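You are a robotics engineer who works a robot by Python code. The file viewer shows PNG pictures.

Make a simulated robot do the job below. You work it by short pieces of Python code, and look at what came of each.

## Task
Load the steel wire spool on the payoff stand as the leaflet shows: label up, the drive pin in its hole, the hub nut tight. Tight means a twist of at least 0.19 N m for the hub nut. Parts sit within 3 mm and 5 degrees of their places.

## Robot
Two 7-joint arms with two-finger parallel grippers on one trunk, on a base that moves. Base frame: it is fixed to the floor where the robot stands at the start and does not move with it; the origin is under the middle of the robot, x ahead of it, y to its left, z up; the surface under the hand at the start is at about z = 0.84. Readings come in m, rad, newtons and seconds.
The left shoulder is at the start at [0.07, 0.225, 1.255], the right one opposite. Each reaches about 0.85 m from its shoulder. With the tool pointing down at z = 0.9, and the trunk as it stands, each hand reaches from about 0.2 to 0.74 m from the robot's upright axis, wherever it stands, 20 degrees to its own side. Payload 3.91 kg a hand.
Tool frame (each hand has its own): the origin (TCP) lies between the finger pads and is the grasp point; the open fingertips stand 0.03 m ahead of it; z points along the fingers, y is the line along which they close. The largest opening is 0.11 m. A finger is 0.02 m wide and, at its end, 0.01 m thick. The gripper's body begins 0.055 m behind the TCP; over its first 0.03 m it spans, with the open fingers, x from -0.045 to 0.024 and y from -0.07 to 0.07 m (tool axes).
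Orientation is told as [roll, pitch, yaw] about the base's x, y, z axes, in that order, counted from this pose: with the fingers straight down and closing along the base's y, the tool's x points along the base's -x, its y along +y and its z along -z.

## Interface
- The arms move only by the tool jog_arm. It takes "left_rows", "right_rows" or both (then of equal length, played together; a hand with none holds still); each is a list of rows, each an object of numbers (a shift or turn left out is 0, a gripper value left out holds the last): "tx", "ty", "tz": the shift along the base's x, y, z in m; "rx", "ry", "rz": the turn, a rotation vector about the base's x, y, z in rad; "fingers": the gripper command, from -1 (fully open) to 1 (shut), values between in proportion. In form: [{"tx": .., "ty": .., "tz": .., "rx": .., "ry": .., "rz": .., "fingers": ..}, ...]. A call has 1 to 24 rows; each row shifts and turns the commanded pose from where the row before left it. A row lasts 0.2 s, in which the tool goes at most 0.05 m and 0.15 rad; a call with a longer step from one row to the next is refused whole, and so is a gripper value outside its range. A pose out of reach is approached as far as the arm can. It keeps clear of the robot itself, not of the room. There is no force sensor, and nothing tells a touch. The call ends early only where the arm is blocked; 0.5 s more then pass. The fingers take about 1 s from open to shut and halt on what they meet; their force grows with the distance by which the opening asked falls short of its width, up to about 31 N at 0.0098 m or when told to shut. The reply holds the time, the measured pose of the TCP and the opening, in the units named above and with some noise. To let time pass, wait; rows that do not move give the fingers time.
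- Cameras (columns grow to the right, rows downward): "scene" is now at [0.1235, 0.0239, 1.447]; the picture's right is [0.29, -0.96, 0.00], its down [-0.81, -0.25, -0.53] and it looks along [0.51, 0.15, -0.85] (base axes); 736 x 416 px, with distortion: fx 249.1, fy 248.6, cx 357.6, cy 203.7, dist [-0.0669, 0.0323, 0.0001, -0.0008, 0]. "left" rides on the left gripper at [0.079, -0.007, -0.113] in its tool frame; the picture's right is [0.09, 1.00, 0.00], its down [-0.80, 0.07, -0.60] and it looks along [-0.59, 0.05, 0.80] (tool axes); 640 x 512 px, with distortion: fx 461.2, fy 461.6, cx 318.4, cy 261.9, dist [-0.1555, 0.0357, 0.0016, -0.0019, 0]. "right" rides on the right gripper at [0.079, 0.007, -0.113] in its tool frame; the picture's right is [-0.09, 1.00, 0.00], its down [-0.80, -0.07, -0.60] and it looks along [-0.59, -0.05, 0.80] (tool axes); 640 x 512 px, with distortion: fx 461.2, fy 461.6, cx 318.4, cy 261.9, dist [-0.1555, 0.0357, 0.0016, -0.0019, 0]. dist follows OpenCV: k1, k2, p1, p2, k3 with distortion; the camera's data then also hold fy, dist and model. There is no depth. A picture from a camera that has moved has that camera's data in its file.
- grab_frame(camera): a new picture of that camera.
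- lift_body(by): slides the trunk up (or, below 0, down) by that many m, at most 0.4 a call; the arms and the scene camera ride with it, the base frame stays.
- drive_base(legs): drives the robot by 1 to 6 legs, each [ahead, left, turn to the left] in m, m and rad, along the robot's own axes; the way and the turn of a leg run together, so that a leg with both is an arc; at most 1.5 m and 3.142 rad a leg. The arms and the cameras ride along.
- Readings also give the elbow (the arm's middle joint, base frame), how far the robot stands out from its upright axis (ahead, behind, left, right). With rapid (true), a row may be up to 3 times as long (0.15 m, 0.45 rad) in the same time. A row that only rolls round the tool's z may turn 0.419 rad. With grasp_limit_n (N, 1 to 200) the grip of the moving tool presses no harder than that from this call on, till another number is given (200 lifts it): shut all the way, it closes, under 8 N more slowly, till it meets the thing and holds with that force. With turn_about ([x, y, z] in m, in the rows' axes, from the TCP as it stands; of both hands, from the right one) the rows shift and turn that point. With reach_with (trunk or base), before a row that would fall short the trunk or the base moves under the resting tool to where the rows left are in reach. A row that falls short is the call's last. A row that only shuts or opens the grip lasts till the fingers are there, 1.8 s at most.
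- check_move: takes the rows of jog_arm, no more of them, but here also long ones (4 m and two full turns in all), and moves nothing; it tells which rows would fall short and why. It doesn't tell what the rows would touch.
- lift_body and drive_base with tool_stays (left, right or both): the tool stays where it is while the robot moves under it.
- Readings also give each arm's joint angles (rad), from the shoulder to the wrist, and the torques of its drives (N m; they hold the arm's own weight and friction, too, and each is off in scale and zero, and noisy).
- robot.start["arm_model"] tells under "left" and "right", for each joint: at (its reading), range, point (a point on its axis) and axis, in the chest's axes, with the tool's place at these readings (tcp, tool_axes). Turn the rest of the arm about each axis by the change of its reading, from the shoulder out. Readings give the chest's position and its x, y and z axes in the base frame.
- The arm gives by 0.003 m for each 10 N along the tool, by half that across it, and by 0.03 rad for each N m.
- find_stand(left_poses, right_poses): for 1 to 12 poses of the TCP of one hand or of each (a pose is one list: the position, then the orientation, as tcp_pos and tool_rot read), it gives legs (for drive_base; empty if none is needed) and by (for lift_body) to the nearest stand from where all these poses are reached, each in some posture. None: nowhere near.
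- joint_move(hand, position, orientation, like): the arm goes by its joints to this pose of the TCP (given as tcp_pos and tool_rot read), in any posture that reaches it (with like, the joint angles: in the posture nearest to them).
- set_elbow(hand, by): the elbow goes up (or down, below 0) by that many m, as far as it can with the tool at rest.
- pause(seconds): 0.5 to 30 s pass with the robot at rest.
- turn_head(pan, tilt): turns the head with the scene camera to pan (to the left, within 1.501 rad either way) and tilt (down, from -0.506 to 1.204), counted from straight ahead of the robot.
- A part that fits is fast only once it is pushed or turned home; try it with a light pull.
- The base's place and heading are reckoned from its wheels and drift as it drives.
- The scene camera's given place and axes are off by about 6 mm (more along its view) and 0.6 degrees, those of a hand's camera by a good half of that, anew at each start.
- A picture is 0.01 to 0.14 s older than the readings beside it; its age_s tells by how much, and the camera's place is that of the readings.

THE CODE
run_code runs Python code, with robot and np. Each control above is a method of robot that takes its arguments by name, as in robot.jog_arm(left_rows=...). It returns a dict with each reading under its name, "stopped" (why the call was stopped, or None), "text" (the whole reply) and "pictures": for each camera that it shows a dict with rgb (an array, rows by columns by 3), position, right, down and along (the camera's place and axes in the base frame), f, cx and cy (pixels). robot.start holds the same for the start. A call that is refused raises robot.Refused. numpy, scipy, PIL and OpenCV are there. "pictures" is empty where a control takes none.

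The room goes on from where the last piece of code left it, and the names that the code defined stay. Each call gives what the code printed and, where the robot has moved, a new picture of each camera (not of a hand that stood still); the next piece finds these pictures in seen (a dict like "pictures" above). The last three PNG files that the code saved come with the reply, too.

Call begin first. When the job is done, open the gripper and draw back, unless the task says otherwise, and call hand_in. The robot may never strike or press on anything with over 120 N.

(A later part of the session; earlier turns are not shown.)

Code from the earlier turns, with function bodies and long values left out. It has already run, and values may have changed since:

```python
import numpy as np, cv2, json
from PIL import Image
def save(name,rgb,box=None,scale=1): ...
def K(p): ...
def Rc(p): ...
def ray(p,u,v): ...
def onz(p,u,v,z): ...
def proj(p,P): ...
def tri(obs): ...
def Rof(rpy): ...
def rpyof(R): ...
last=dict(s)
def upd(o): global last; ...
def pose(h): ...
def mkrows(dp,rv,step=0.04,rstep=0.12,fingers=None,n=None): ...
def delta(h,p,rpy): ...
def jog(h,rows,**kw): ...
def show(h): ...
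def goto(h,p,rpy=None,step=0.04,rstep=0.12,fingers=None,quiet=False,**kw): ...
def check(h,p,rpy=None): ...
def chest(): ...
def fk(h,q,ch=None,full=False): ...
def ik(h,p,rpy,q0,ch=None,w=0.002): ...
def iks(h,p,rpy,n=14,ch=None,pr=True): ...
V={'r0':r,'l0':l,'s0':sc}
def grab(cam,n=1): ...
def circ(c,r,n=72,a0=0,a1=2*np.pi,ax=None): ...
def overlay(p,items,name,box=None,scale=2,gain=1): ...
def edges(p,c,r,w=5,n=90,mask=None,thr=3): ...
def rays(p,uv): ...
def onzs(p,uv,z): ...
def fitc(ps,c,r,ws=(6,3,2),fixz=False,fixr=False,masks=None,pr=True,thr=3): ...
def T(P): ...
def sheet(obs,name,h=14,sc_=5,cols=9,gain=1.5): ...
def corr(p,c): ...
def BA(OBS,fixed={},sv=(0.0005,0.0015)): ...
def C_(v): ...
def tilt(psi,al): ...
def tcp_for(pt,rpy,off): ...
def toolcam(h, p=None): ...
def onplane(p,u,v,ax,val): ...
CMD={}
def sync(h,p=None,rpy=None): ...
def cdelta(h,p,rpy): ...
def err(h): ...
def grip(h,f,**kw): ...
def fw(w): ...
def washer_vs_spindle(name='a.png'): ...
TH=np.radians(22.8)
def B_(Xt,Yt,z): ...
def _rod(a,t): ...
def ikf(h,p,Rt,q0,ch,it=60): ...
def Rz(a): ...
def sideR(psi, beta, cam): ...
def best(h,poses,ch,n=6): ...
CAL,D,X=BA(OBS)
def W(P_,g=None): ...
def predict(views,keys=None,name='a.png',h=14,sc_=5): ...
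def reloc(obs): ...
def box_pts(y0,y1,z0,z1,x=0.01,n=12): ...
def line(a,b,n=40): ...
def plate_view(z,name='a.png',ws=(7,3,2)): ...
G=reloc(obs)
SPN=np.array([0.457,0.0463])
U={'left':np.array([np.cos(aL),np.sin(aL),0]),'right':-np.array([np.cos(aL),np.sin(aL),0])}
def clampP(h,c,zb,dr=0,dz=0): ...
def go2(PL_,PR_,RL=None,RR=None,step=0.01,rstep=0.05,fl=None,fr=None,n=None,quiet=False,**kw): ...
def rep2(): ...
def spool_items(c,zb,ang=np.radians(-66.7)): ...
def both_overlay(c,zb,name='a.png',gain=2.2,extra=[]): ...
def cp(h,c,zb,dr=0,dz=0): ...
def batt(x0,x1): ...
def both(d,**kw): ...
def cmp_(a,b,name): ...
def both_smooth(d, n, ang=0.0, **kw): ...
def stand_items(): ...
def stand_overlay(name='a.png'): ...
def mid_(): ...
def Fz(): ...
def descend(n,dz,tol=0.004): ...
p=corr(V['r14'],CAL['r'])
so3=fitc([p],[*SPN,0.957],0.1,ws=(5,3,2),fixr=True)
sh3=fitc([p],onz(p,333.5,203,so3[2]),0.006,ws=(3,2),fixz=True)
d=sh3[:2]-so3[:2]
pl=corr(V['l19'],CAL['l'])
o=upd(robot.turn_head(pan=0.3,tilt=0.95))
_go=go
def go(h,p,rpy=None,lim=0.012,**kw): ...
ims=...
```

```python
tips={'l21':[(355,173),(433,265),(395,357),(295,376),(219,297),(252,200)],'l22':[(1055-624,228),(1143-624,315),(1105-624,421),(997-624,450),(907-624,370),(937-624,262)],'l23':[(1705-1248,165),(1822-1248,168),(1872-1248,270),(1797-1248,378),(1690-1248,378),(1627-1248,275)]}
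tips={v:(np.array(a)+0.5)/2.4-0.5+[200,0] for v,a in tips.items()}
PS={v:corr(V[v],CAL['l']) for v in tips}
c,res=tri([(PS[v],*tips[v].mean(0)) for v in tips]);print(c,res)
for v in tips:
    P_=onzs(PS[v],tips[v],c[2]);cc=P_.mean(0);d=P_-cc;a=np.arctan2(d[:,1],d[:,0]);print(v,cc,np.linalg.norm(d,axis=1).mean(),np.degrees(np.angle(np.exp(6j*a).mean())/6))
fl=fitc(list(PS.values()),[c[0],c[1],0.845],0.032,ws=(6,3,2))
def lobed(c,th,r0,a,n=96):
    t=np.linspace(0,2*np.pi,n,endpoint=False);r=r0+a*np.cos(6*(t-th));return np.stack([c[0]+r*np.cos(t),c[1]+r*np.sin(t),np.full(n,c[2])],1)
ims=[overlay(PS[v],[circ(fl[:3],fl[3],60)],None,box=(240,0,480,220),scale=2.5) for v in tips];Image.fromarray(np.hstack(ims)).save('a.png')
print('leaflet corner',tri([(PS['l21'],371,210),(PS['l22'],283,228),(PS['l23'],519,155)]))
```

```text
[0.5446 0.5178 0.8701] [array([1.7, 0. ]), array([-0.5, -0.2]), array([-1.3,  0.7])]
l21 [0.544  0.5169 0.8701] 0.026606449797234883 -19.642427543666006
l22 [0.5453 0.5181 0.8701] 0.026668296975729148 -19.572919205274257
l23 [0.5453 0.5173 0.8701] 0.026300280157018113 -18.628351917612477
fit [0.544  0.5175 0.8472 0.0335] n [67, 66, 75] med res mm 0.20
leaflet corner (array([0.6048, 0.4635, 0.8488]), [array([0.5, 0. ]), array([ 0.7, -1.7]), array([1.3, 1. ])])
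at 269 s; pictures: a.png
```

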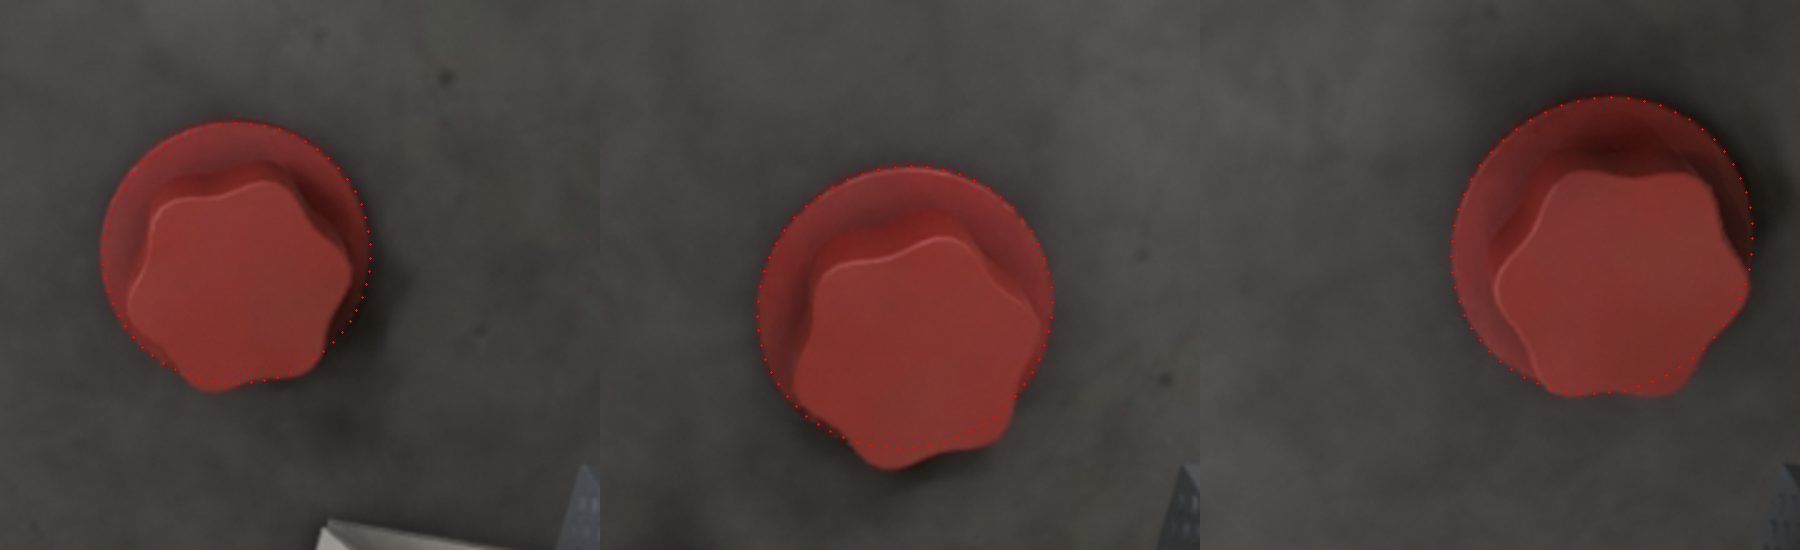

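```python
NUT=np.array([0.5446,0.5175]);yawN=np.radians(-19.3)
go('left',[0.53,0.51,0.985],[0,0,yawN],fingers=fw(0.07))
go('left',[*NUT,0.925],step=0.015)
p=corr(grab('left',2),CAL['l']);f2=fitc([p],fl[:3],fl[3],ws=(5,3,2),fixz=True,fixr=True)
e=err('left')[0];PN=np.r_[f2[:2]-e[:2],0.8805];print(PN)
go('left',PN,step=0.008)
p=corr(grab('left',2),CAL['l']);f2=fitc([p],fl[:3],fl[3],ws=(5,3,2),fixr=True,masks=[lambda u,v,a:v<200])
overlay(p,[circ(f2[:3],f2[3],60),lobed([*f2[:2],0.8701],np.radians(-19.3),0.0245,0.002)],'a.png',box=(160,60,480,330),scale=3)
```

```text
left t 272.6 pos [0.5281 0.5135 0.9834] err mm [-1.9  3.5 -1.6] mrad [-4.  3.  2.] w 0.0701 q [ 1.53  1.   -1.83  1.01 -1.31  0.14  1.26] tau [15.95  0.28  4.51 -1.67 -0.14  0.16 -0.33]
left t 274.1 pos [0.5417 0.5194 0.9245] err mm [-2.9  1.9 -0.5] mrad [-4.  3. -0.] w 0.0701 q [ 1.39  0.87 -1.85  0.77 -1.19  0.21  1.19] tau [16.62  1.56  3.38 -2.47  0.02  0.18 -0.32]
fit [0.5443 0.5177 0.8472 0.0335] n [64] med res mm 0.09
[0.5472 0.5158 0.8805]
left t 276.3 pos [0.544  0.5155 0.8798] err mm [-3.2 -0.3 -0.7] mrad [-4.  3. -0.] w 0.0701 q [ 1.31  0.76 -1.92  0.63 -1.09  0.3   1.2 ] tau [18.16  2.71  2.47 -2.88 -0.14 -0.03 -0.27]
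fit [0.5436 0.517  0.8473 0.0335] n [48] med res mm 0.07
at 276 s; pictures: scene, left, a.png
```

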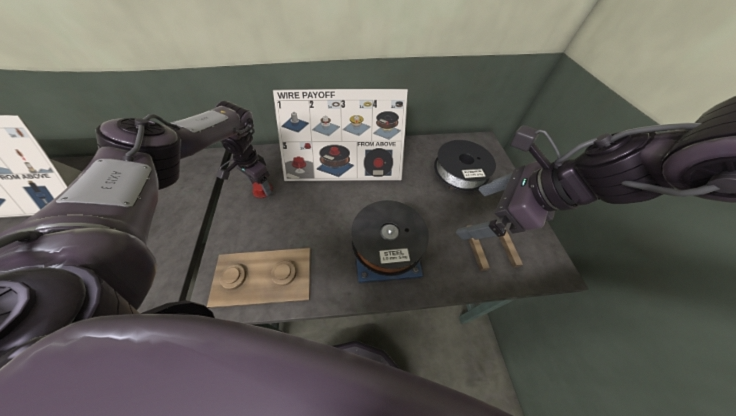

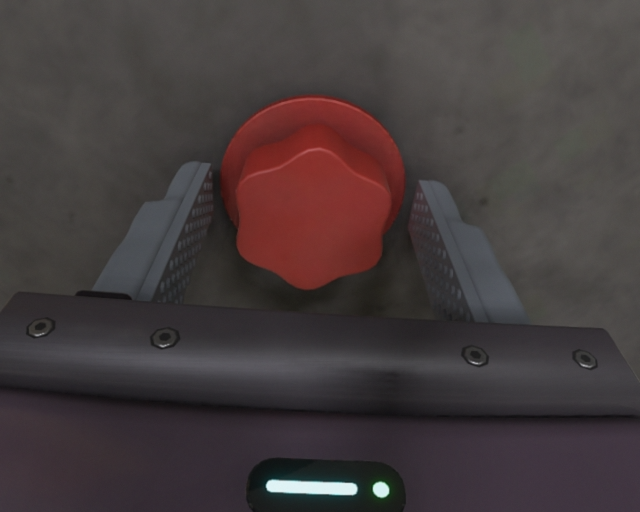

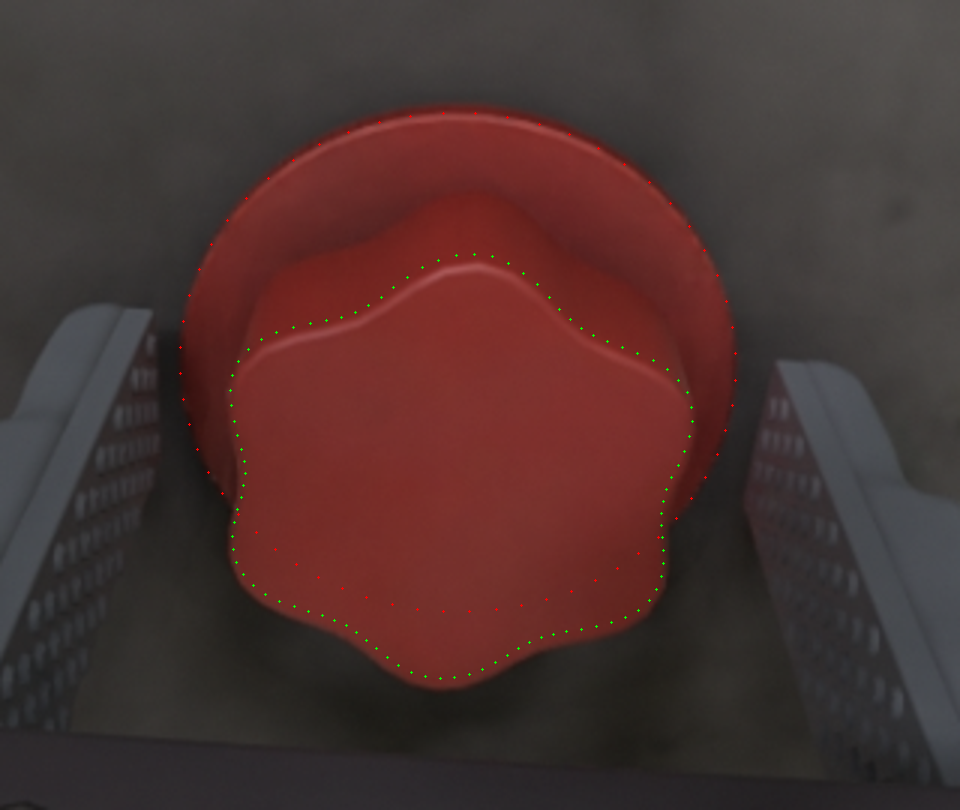

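```python
go('left',PN+[-0.0006,0.0011,0.0005],n=1)
grip('left',1,grasp_limit_n=200)
V['l24']=grab('left',2);p=corr(V['l24'],CAL['l']);f2=fitc([p],f2[:3],fl[3],ws=(5,3,2),fixr=True,masks=[lambda u,v,a:v<160])
P_,r_=pose('left');print('nut flange in tool',Rof(r_).T@(f2[:3]-P_),'tcp',P_,r_);ZG=P_[2]
go('left',CMD['left'][0]+[0,0,0.03],step=0.008)
go('left',[0.51,0.47,1.05],step=0.03)
```

```text
left t 276.7 pos [0.5438 0.5182 0.8816] err mm [-2.8  1.3  0.6] mrad [-4.  3. -0.] w 0.0701 q [ 1.31  0.76 -1.92  0.62 -1.09  0.3   1.2 ] tau [17.68  2.49  2.17 -3.13 -0.07  0.14 -0.32]
left width 0.0509 pos [0.5435 0.5162 0.8807]
fit [0.5448 0.5186 0.8477 0.0335] n [34] med res mm 0.06
nut flange in tool [-0.0006  0.0027  0.033 ] tcp [0.5435 0.5162 0.8807] [-0.001  0.006 -0.339]
left t 279.3 pos [0.5455 0.518  0.913 ] err mm [-1.1  1.1  2. ] mrad [ 0.  4. -2.] w 0.0509 q [ 1.38  0.83 -1.89  0.73 -1.15  0.24  1.21] tau [17.76  1.91  3.18 -2.75 -0.02  0.07 -0.3 ]
left t 281.1 pos [0.5083 0.4677 1.0508] err mm [-1.7 -2.3  0.8] mrad [ 1.  6. -2.] w 0.0509 q [ 1.87  1.09 -2.07  1.35 -1.37  0.18  1.48] tau [15.78 -2.15  5.96 -1.58 -0.14 -0.08 -0.33]
at 281 s; pictures: scene, left
```

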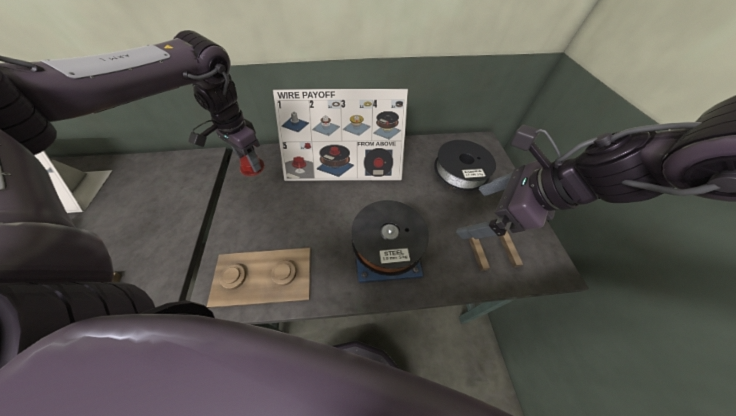

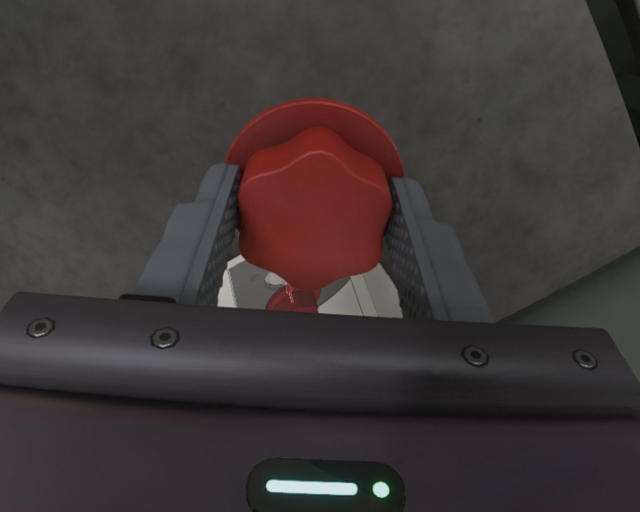

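```python
o=upd(robot.pause(seconds=0.7))
def nut_in_tool(name=None):
    p=corr(grab('left',3),CAL['l']);P_,r_=pose('left');R_=Rof(r_)
    f=fitc([p],P_+R_@[0,0,0.033],0.0335,ws=(6,3,2),fixr=True,masks=[lambda u,v,a:v<160],pr=False)
    if name: overlay(p,[circ(f[:3],f[3],60),lobed([*f[:2],f[2]+0.0245],r_[2],0.0245,0.002),circ([*f[:2],f[2]+0.0245],0.026,60)],name,box=(160,60,480,330),scale=3)
    return R_.T@(f[:3]-P_)
print(nut_in_tool('a.png'))
for yaw in [-0.3,-1.5,-3,1.8,0.5]:
    q,e,m,pts=ikf('left',np.array([0.458,0.047,1.01]),Rof([0,0,yaw]),[1.9,0.3,-2.1,1.7,-1.1,0.3,(yaw+2.9+np.pi)%(2*np.pi)-np.pi],chest());print(yaw,np.round(q,2),round(e,4),round(m,2))
```

```text
[0.0019 0.0011 0.0309]
-0.3 [ 1.76  0.27 -2.01  1.66 -1.17  0.15  2.65] 0.0 0.3
-1.5 [ 1.82  0.24 -2.08  1.68 -1.1   0.19  1.49] 0.0 0.36
-3 [ 1.82  0.24 -2.08  1.68 -1.1   0.19 -0.01] 0.0 0.37
1.8 [ 1.82  0.24 -2.08  1.68 -1.1   0.19 -1.49] 0.0 0.37
0.5 [ 1.91  0.19 -2.19  1.7  -0.98  0.26 -2.74] 0.0 0.27
at 282 s; pictures: scene, a.png
```

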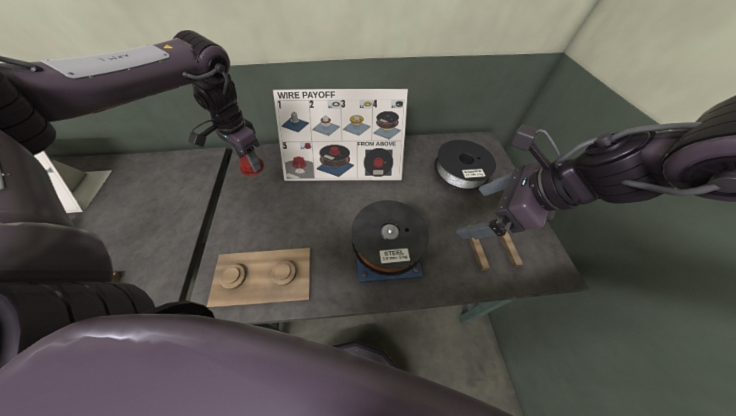

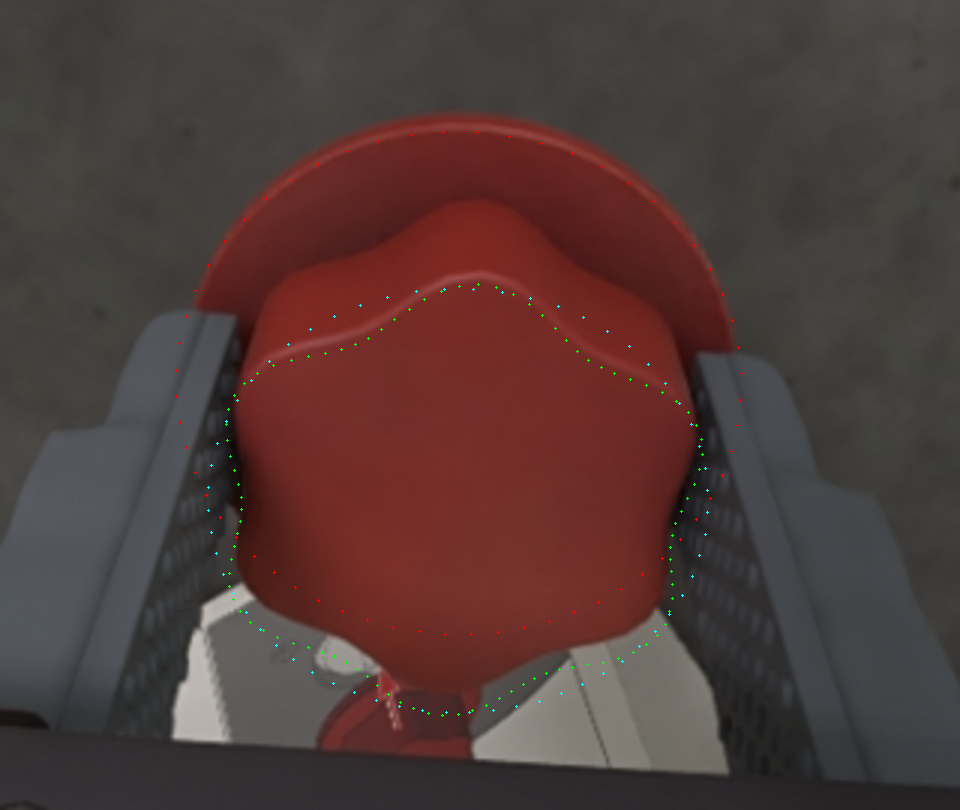

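```python
RW=sideR(np.radians(85),np.radians(5),-1);PWt=np.r_[SPN,0.968]+U['right']*0.16
check('right',PWt+U['right']*0.03+[0,0,0.1],rpyof(RW))
go('right',PWt+U['right']*0.03+[0,0,0.12],rpyof(RW))
go('right',PWt+U['right']*0.02,step=0.02)
go('left',[0.44,0.25,1.06],[0,0,-0.3])
go('left',[0.42,0.05,1.06],[0,0,-0.25])
V['l25']=grab('left',3);V['r15']=grab('right',3)
```

```text
every row is in reach
right t 285.9 pos [ 0.4392 -0.1417  1.0873] err mm [-1.2  1.3 -0.7] mrad [-0.  3.  4.] w 0.11 q [ 1.13  1.31 -1.73  1.85  0.03  0.91 -0.57] tau [ 8.94  3.67 10.86  3.88  1.33  0.46  0.  ]
right t 287.8 pos [ 0.4426 -0.1315  0.9684] err mm [1.3 1.5 0.4] mrad [1. 3. 4.] w 0.11 q [ 0.92  1.05 -1.79  1.53  0.2   0.97 -0.65] tau [10.8   4.    9.41  3.75  1.18  0.47 -0.02]
left t 290.1 pos [0.4353 0.2524 1.0602] err mm [-4.7  2.4  0.2] mrad [2. 4. 2.] w 0.0509 q [ 1.95  0.93 -2.06  1.99 -1.32  0.13  2.29] tau [13.85 -1.23  5.76 -1.25 -0.02 -0.02 -0.29]
left t 291.9 pos [0.4144 0.0508 1.0604] err mm [-5.6  0.8  0.4] mrad [-2.  3. -2.] w 0.0509 q [ 1.87  0.35 -1.91  1.9  -1.25  0.19  2.85] tau [15.34  0.47  5.73 -2.12  0.05  0.14 -0.31]
at 292 s; pictures: scene, right, left
```

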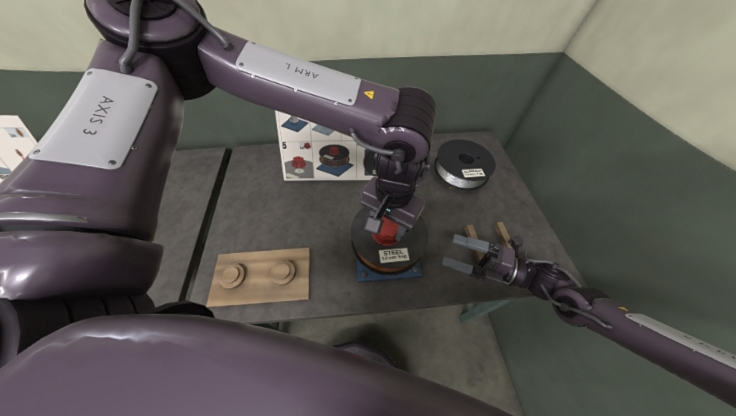

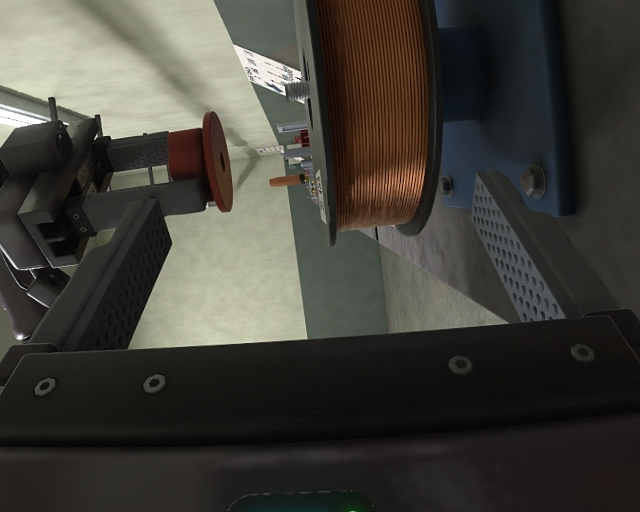

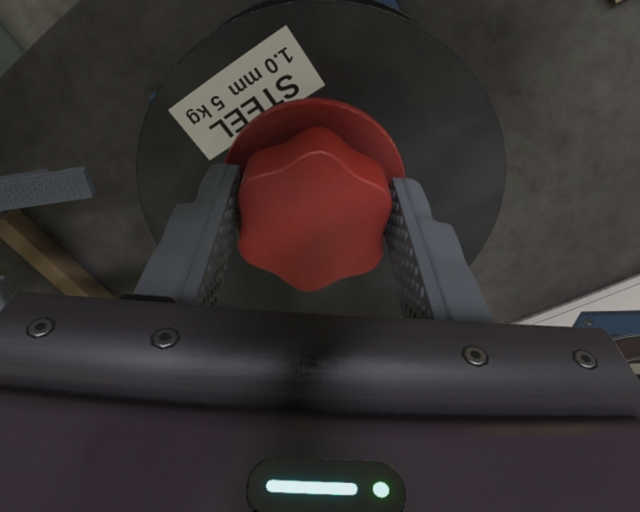

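```python
CMD['left']=(CMD['left'][0]+[-0.004,0.001,0],CMD['left'][1])
go('left',[0.495,0.037,1.04],[0,0,-0.25],step=0.025)
o=upd(robot.pause(seconds=0.7))
V['l26']=grab('left',3);V['r16']=grab('right',3);pl=corr(V['l26'],CAL['l']);pr=corr(V['r16'],CAL['r'])
s5=fitc([pl],[0.456,0.05,0.9711],0.005,ws=(12,6,3,2),fixz=True,fixr=True);so5=fitc([pl],[0.456,0.05,0.957],0.1,ws=(10,5,2),fixz=True,fixr=True)
save('a.png',pl['rgb'],(200,0,440,140),4);save('b.png',pr['rgb'],(180,0,360,140),5)
```

```text
left t 293.3 pos [0.4976 0.0355 1.0418] err mm [ 2.6 -1.5  1.8] mrad [-1.  2. -2.] w 0.0509 q [ 1.81  0.2  -1.98  1.51 -1.22  0.25  2.62] tau [18.97  1.16  5.81 -2.42 -0.03  0.08 -0.27]
fit [0.4578 0.0481 0.9711 0.005 ] n [81] med res mm 0.11
fit [0.4575 0.0486 0.957  0.1   ] n [33] med res mm 0.02
at 294 s; pictures: scene, left, a.png, b.png
```

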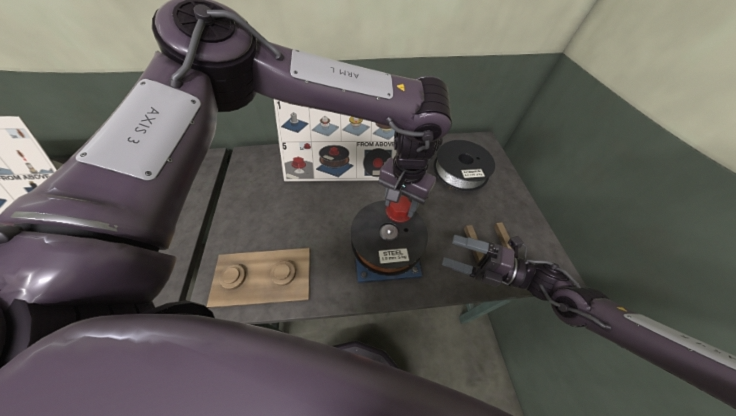

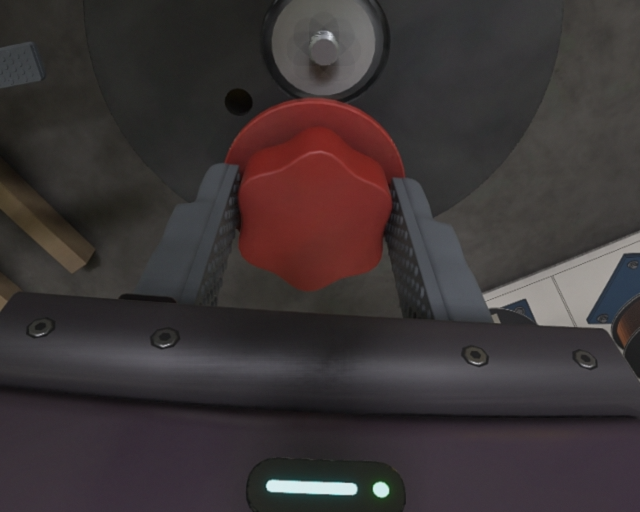

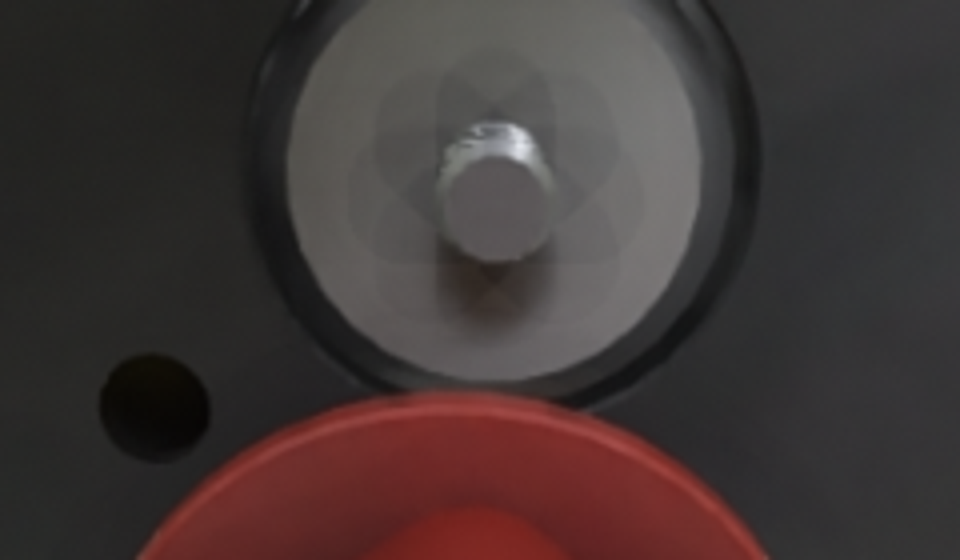

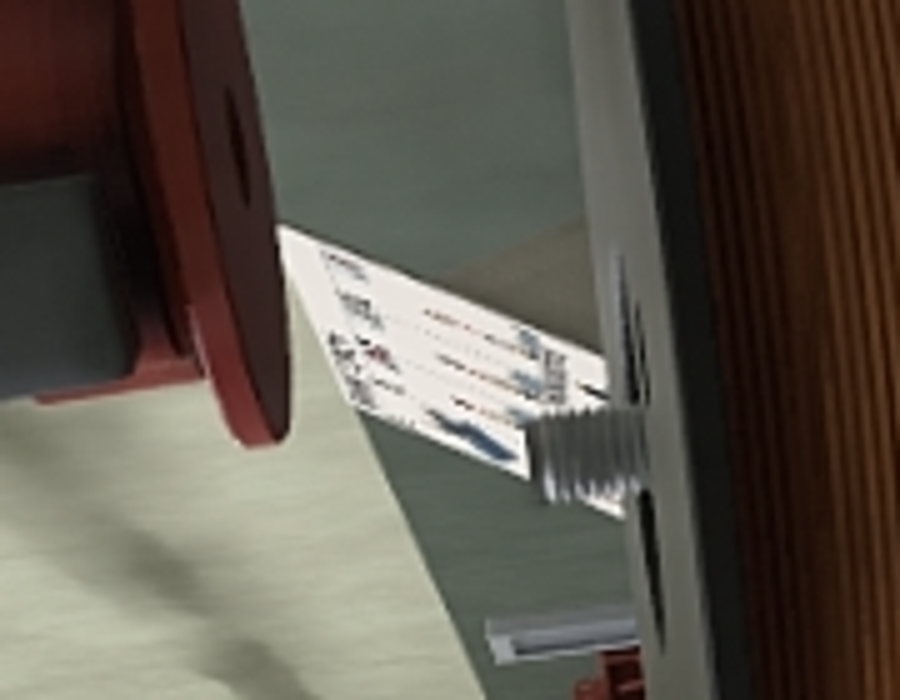

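```python
ST=np.array([0.4578,0.0481])
P_,r_=pose('left');h_=onplane(pr,227.2,29,1,P_[1]+0.001);print('hole',h_,h_-P_);print('stud',onplane(pr,180+531/5-.4,457/5-.4,1,ST[1]))
go('left',[ST[0],ST[1]-0.001,1.03],step=0.015)
go('left',[ST[0],ST[1]-0.001,1.018],step=0.004)
def side(name='b.png',items=[],n=2):
    pr=corr(grab('right',n),CAL['r']);overlay(pr,items,name,box=(200,20,340,170),scale=6,gain=1.5);return pr
P_,r_=pose('left')
pr=side(items=[circ([*P_[:2],P_[2]-0.0407],0.0335,60),circ([*P_[:2],P_[2]-0.0407],0.006,12),circ([*ST,0.9711],0.005,12)])
```

```text
hole [0.5011 0.0363 1.0019] [ 0.0034  0.001  -0.0398]
stud [0.4589 0.0481 0.9731]
left t 295.0 pos [0.4607 0.0451 1.0301] err mm [ 2.9 -2.   0.1] mrad [-1.  2. -2.] w 0.0509 q [ 1.81  0.28 -1.99  1.69 -1.19  0.18  2.72] tau [16.91  0.55  5.9  -2.41 -0.13  0.15 -0.33]
left t 296.0 pos [0.4604 0.0468 1.0188] err mm [ 2.6 -0.3  0.8] mrad [-1.  3. -2.] w 0.0509 q [ 1.79  0.27 -2.    1.68 -1.18  0.17  2.71] tau [17.45  0.59  5.82 -1.83 -0.01  0.01 -0.31]
at 296 s; pictures: scene, left, b.png
```

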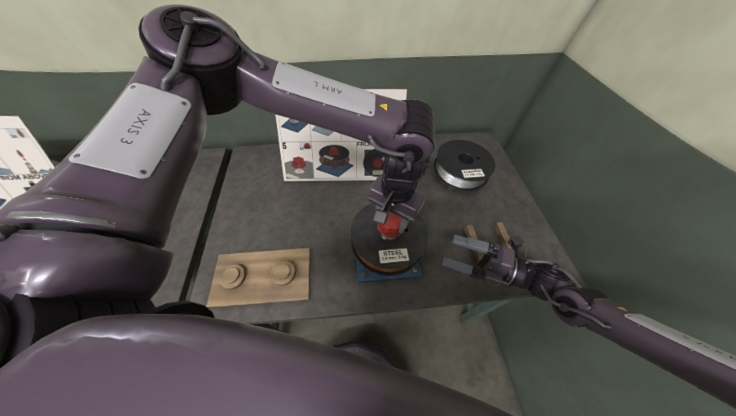

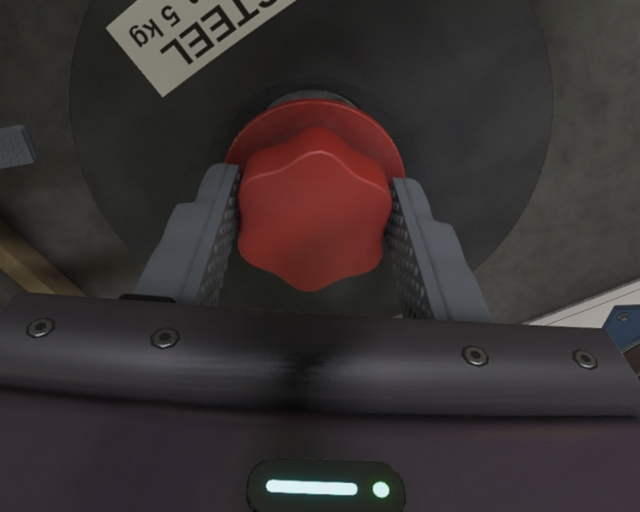

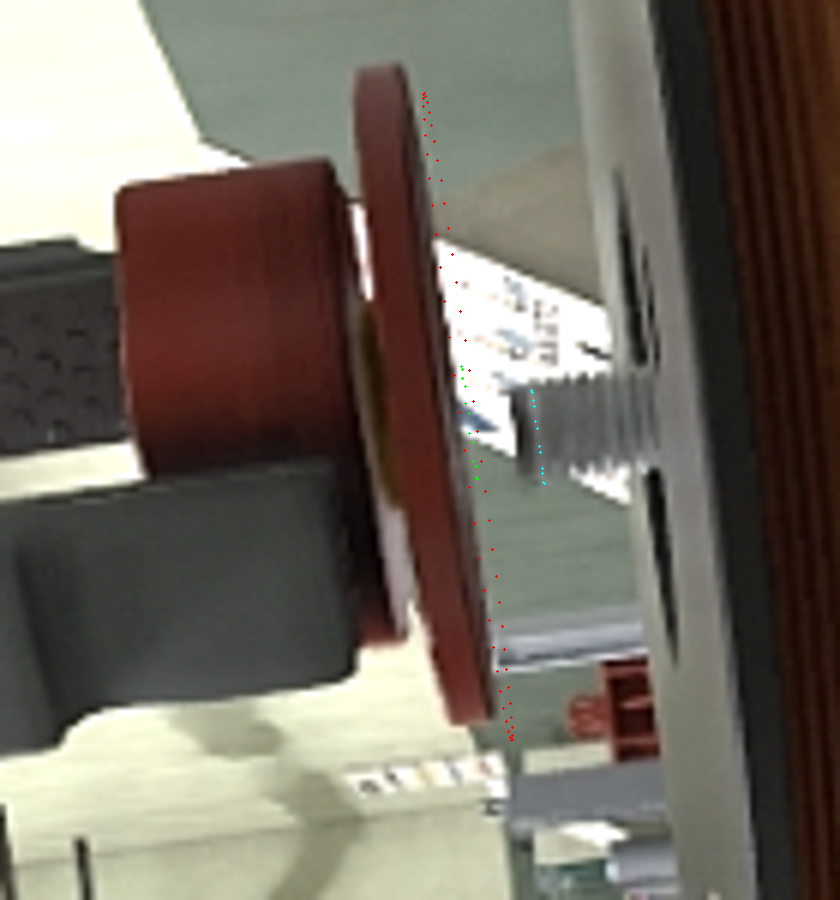

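```python
offN=np.array([-0.0017,0.001,0])
def align(z=None,tol=0.0006,it=4,g=0.7):
    for i in range(it):
        P_,r_=pose('left');c=P_+Rof(r_)@offN;d=ST-c[:2]
        if np.linalg.norm(d)<tol: break
        _go('left',CMD['left'][0]+np.r_[d*g,0],n=1,quiet=True)
    P_,r_=pose('left');print('nut axis err mm',((P_+Rof(r_)@offN)[:2]-ST)*1000,'z',P_[2],'cmd',CMD['left'][0])
align()
go('left',CMD['left'][0]+[0,0,-0.003],n=2,quiet=True);align()
P_,r_=pose('left');c=P_+Rof(r_)@offN
pr=side('a.png',items=[circ([c[0]+0.0012,c[1],c[2]-0.0387],0.0335,60),circ([ST[0]+0.0012,ST[1],0.9731],0.005,12)])
for i in range(6):
    _go('left',CMD['left'][0]+[0,0,-0.0015],n=1,quiet=True)
    P_,r_=pose('left');print(P_,'ez %.1f'%(err('left')[0][2]*1000),np.round(last['left_joint torques'],2))
    if err('left')[0][2]>0.0028: break
pr=side('b.png')
```

```text
nut axis err mm [ 1.0956 -0.4555] z 1.0176 cmd [0.4531 0.0461 1.018 ]
nut axis err mm [-0.1044 -0.1555] z 1.0146 cmd [0.4531 0.0461 1.015 ]
[0.4543 0.0467 1.0128] ez -0.7 [17.08  0.58  5.63 -1.83  0.03  0.   -0.32]
[0.456  0.0456 1.012 ] ez 0.0 [17.07  0.26  5.85 -1.91 -0.05  0.06 -0.29]
[0.4563 0.0455 1.0101] ez -0.4 [17.36  0.17  6.   -1.63 -0.08  0.11 -0.28]
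[0.4576 0.0477 1.0091] ez 0.1 [17.05  0.99  5.74 -1.24  0.05  0.   -0.31]
[0.455  0.0466 1.0062] ez -1.3 [18.16  0.28  6.02 -1.54  0.01 -0.28 -0.23]
[0.4549 0.0466 1.0062] ez 0.2 [15.71  0.84  4.89 -1.31 -0.24  0.27 -0.35]
at 302 s; pictures: scene, left, a.png, b.png
```

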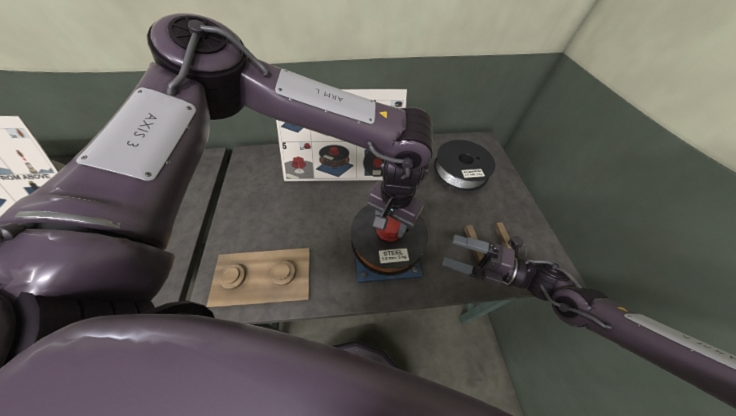

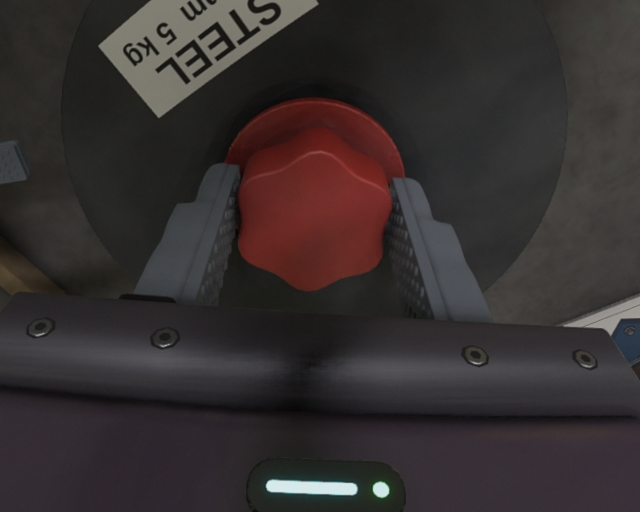

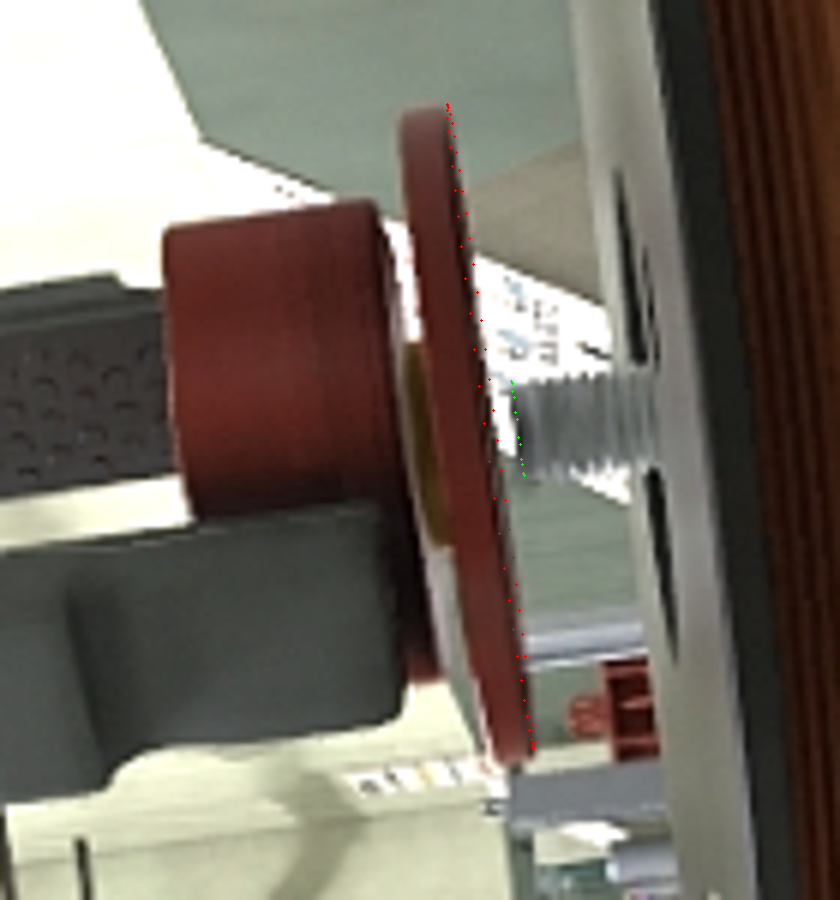

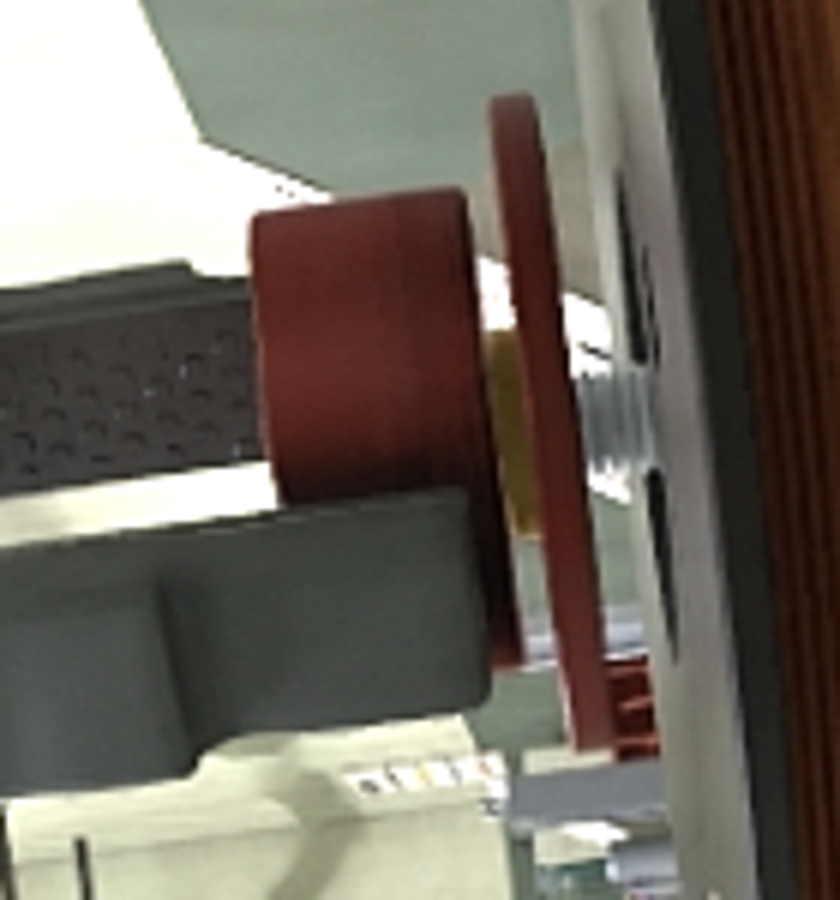

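```python
PITCH=0.00175
def turn(ang,off=None,dz=None,per=0.14):
    # turn by ang about the upright through the nut's axis, sinking with the pitch
    off=offN if off is None else off
    P_,R_=CMD['left'];c=P_+R_@off;n=max(1,int(np.ceil(abs(ang)/per)));dz=PITCH*ang/(2*np.pi) if dz is None else dz
    Ps=[c+Rz(ang*i/n)@(P_-c)+[0,0,dz*i/n] for i in range(n+1)]
    rows=[dict(zip(['tx','ty','tz','rz'],[float(x) for x in np.r_[Ps[i+1]-Ps[i],ang/n]])) for i in range(n)]
    o=jog('left',rows);CMD['left']=(Ps[-1],Rz(ang)@R_)
    P_,r_=pose('left');e=err('left')
    print('t',o['t'],'j7 %.2f'%o['left_joint angles'][6],'pos',P_,'e',np.round(e[0]*1000,1),np.round(e[1]*1000),'w',o['left_width'],'tau',np.round(o['left_joint torques'],2))
    if o['stopped'] or np.linalg.norm(e[1])>0.08: raise RuntimeError('stopped')
    return o
_go('left',CMD['left'][0]+[0,0,-0.0015],n=1)
for i in range(4): turn(-0.6)
pr=side('a.png')
```

```text
left t 302.1 pos [0.4549 0.0466 1.0062] err mm [1.8 0.5 1.7] mrad [ 0.  5. -1.] w 0.0509 q [ 1.76  0.27 -2.    1.68 -1.17  0.14  2.72] tau [14.59  0.55  4.38 -1.31 -0.19  0.24 -0.35]
t 303.5 j7 2.15 pos [0.4572 0.048  1.0063] e [4.1 0.7 2. ] [1. 5. 5.] w 0.0509 tau [15.43  0.14  4.16 -1.54  0.14  0.28 -0.37]
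t 304.8 j7 1.61 pos [0.4586 0.0483 1.0063] e [4.9 0.  2.1] [4. 2. 2.] w 0.0509 tau [14.59  0.28  4.47 -1.08  0.43  0.29 -0.33]
t 306.3 j7 1.04 pos [0.4593 0.0475 1.0065] e [ 4.5 -1.2  2.5] [5. 1. 4.] w 0.0509 tau [15.77  0.92  3.85 -0.94 -0.15  0.98 -0.35]
t 307.7 j7 0.43 pos [0.4595 0.0469 1.0062] e [ 3.5 -1.5  2.4] [ 3. -3.  2.] w 0.0509 tau [15.98  1.27  3.96 -1.41 -1.12  0.7  -0.34]
at 308 s; pictures: scene, left, a.png
```

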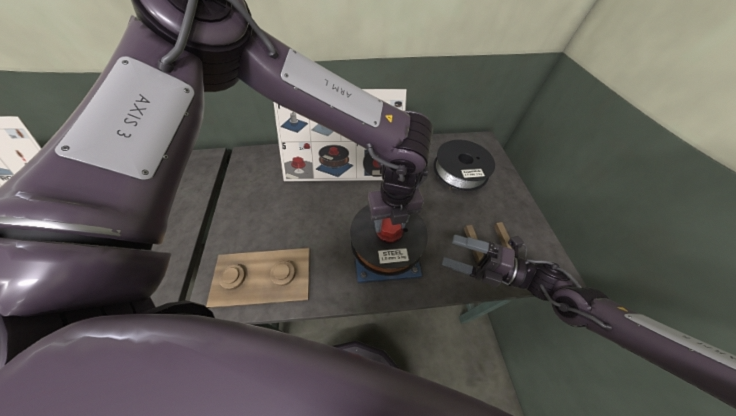

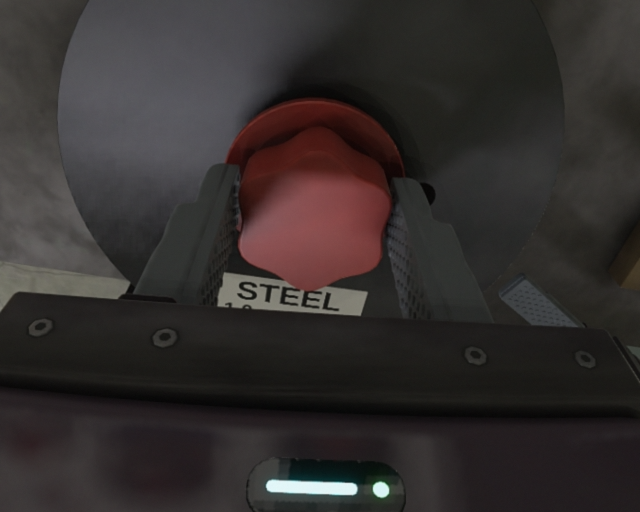

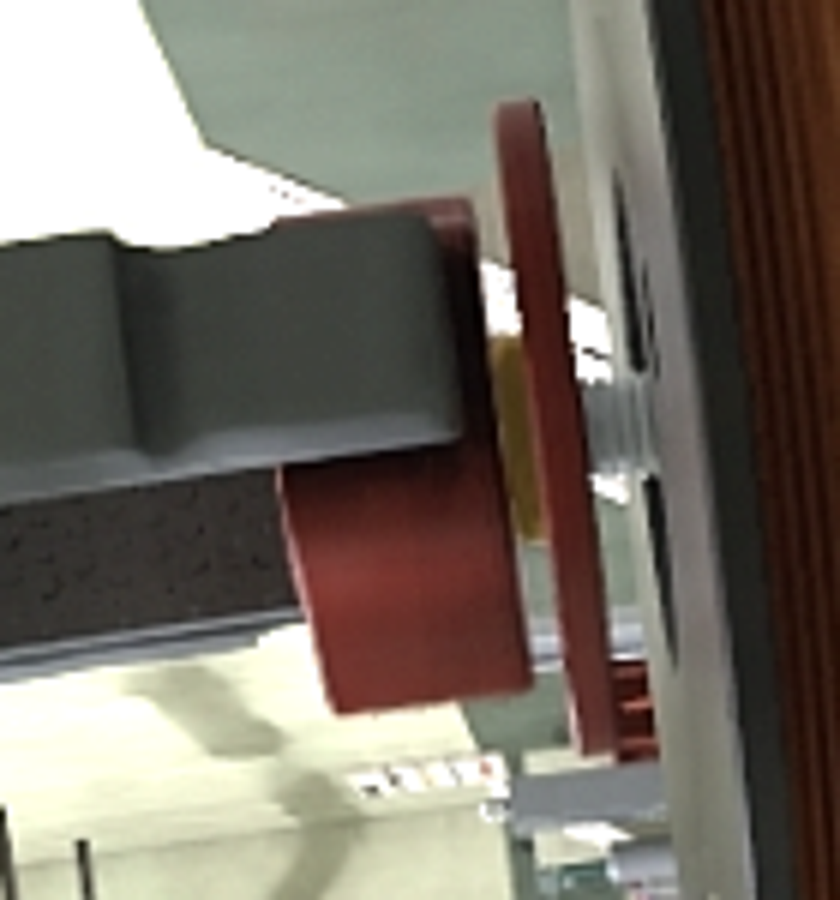

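```python
_go('left',CMD['left'][0]+[0.001,-0.0005,0],n=1,quiet=True)
for i in range(5): turn(-0.6)
pr=side('a.png')
z0=pose('left')[0][2]
_go('left',CMD['left'][0]+[0,0,0.006],n=3);print('rise mm',(pose('left')[0][2]-z0)*1000)
pr=side('b.png')
_go('left',CMD['left'][0]+[0,0,-0.004],n=2)
```

```text
t 309.4 j7 -0.17 pos [0.4599 0.0445 1.0062] e [ 2.2 -2.5  2.5] [ 0. -5. -2.] w 0.0509 tau [16.11  1.09  3.11 -2.33 -0.83  0.46 -0.35]
t 310.8 j7 -0.77 pos [0.4602 0.0451 1.0054] e [ 2.3 -0.7  1.9] [-2. -5. -1.] w 0.0509 tau [15.98  1.8   2.73 -1.22 -0.86  0.58 -0.35]
t 312.1 j7 -1.37 pos [0.4583 0.0442 1.0047] e [ 0.9 -0.6  1.4] [-4. -4. -4.] w 0.0509 tau [16.64  1.43  3.03 -3.71 -0.58 -0.14 -0.36]
t 313.4 j7 -1.96 pos [0.4578 0.0442 1.0054] e [ 1.5 -0.   2.2] [-6.  0. -5.] w 0.0509 tau [17.07  1.76  3.3  -5.54 -0.29 -0.86 -0.38]
t 314.8 j7 -2.53 pos [0.4567 0.0437 1.0045] e [ 1.5 -0.7  1.5] [-5.  4. -5.] w 0.0509 tau [17.03  1.79  2.68 -3.46 -0.51 -0.25 -0.36]
left t 315.5 pos [0.4567 0.0437 1.0045] err mm [ 1.5 -0.7 -4.5] mrad [-5.  4. -6.] w 0.0509 q [ 1.99  0.14 -2.3   1.74 -0.85  0.3  -2.53] tau [22.68  3.11  5.81 -5.06 -0.81 -0.15 -0.29]
rise mm 0.0
left t 316.2 pos [0.4567 0.0437 1.0045] err mm [ 1.5 -0.7 -0.5] mrad [-6.  4. -7.] w 0.0509 q [ 1.98  0.13 -2.3   1.73 -0.85  0.31 -2.53] tau [18.26  1.95  3.66 -5.37 -0.51 -0.55 -0.35]
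at 316 s; pictures: scene, left, a.png, b.png
```

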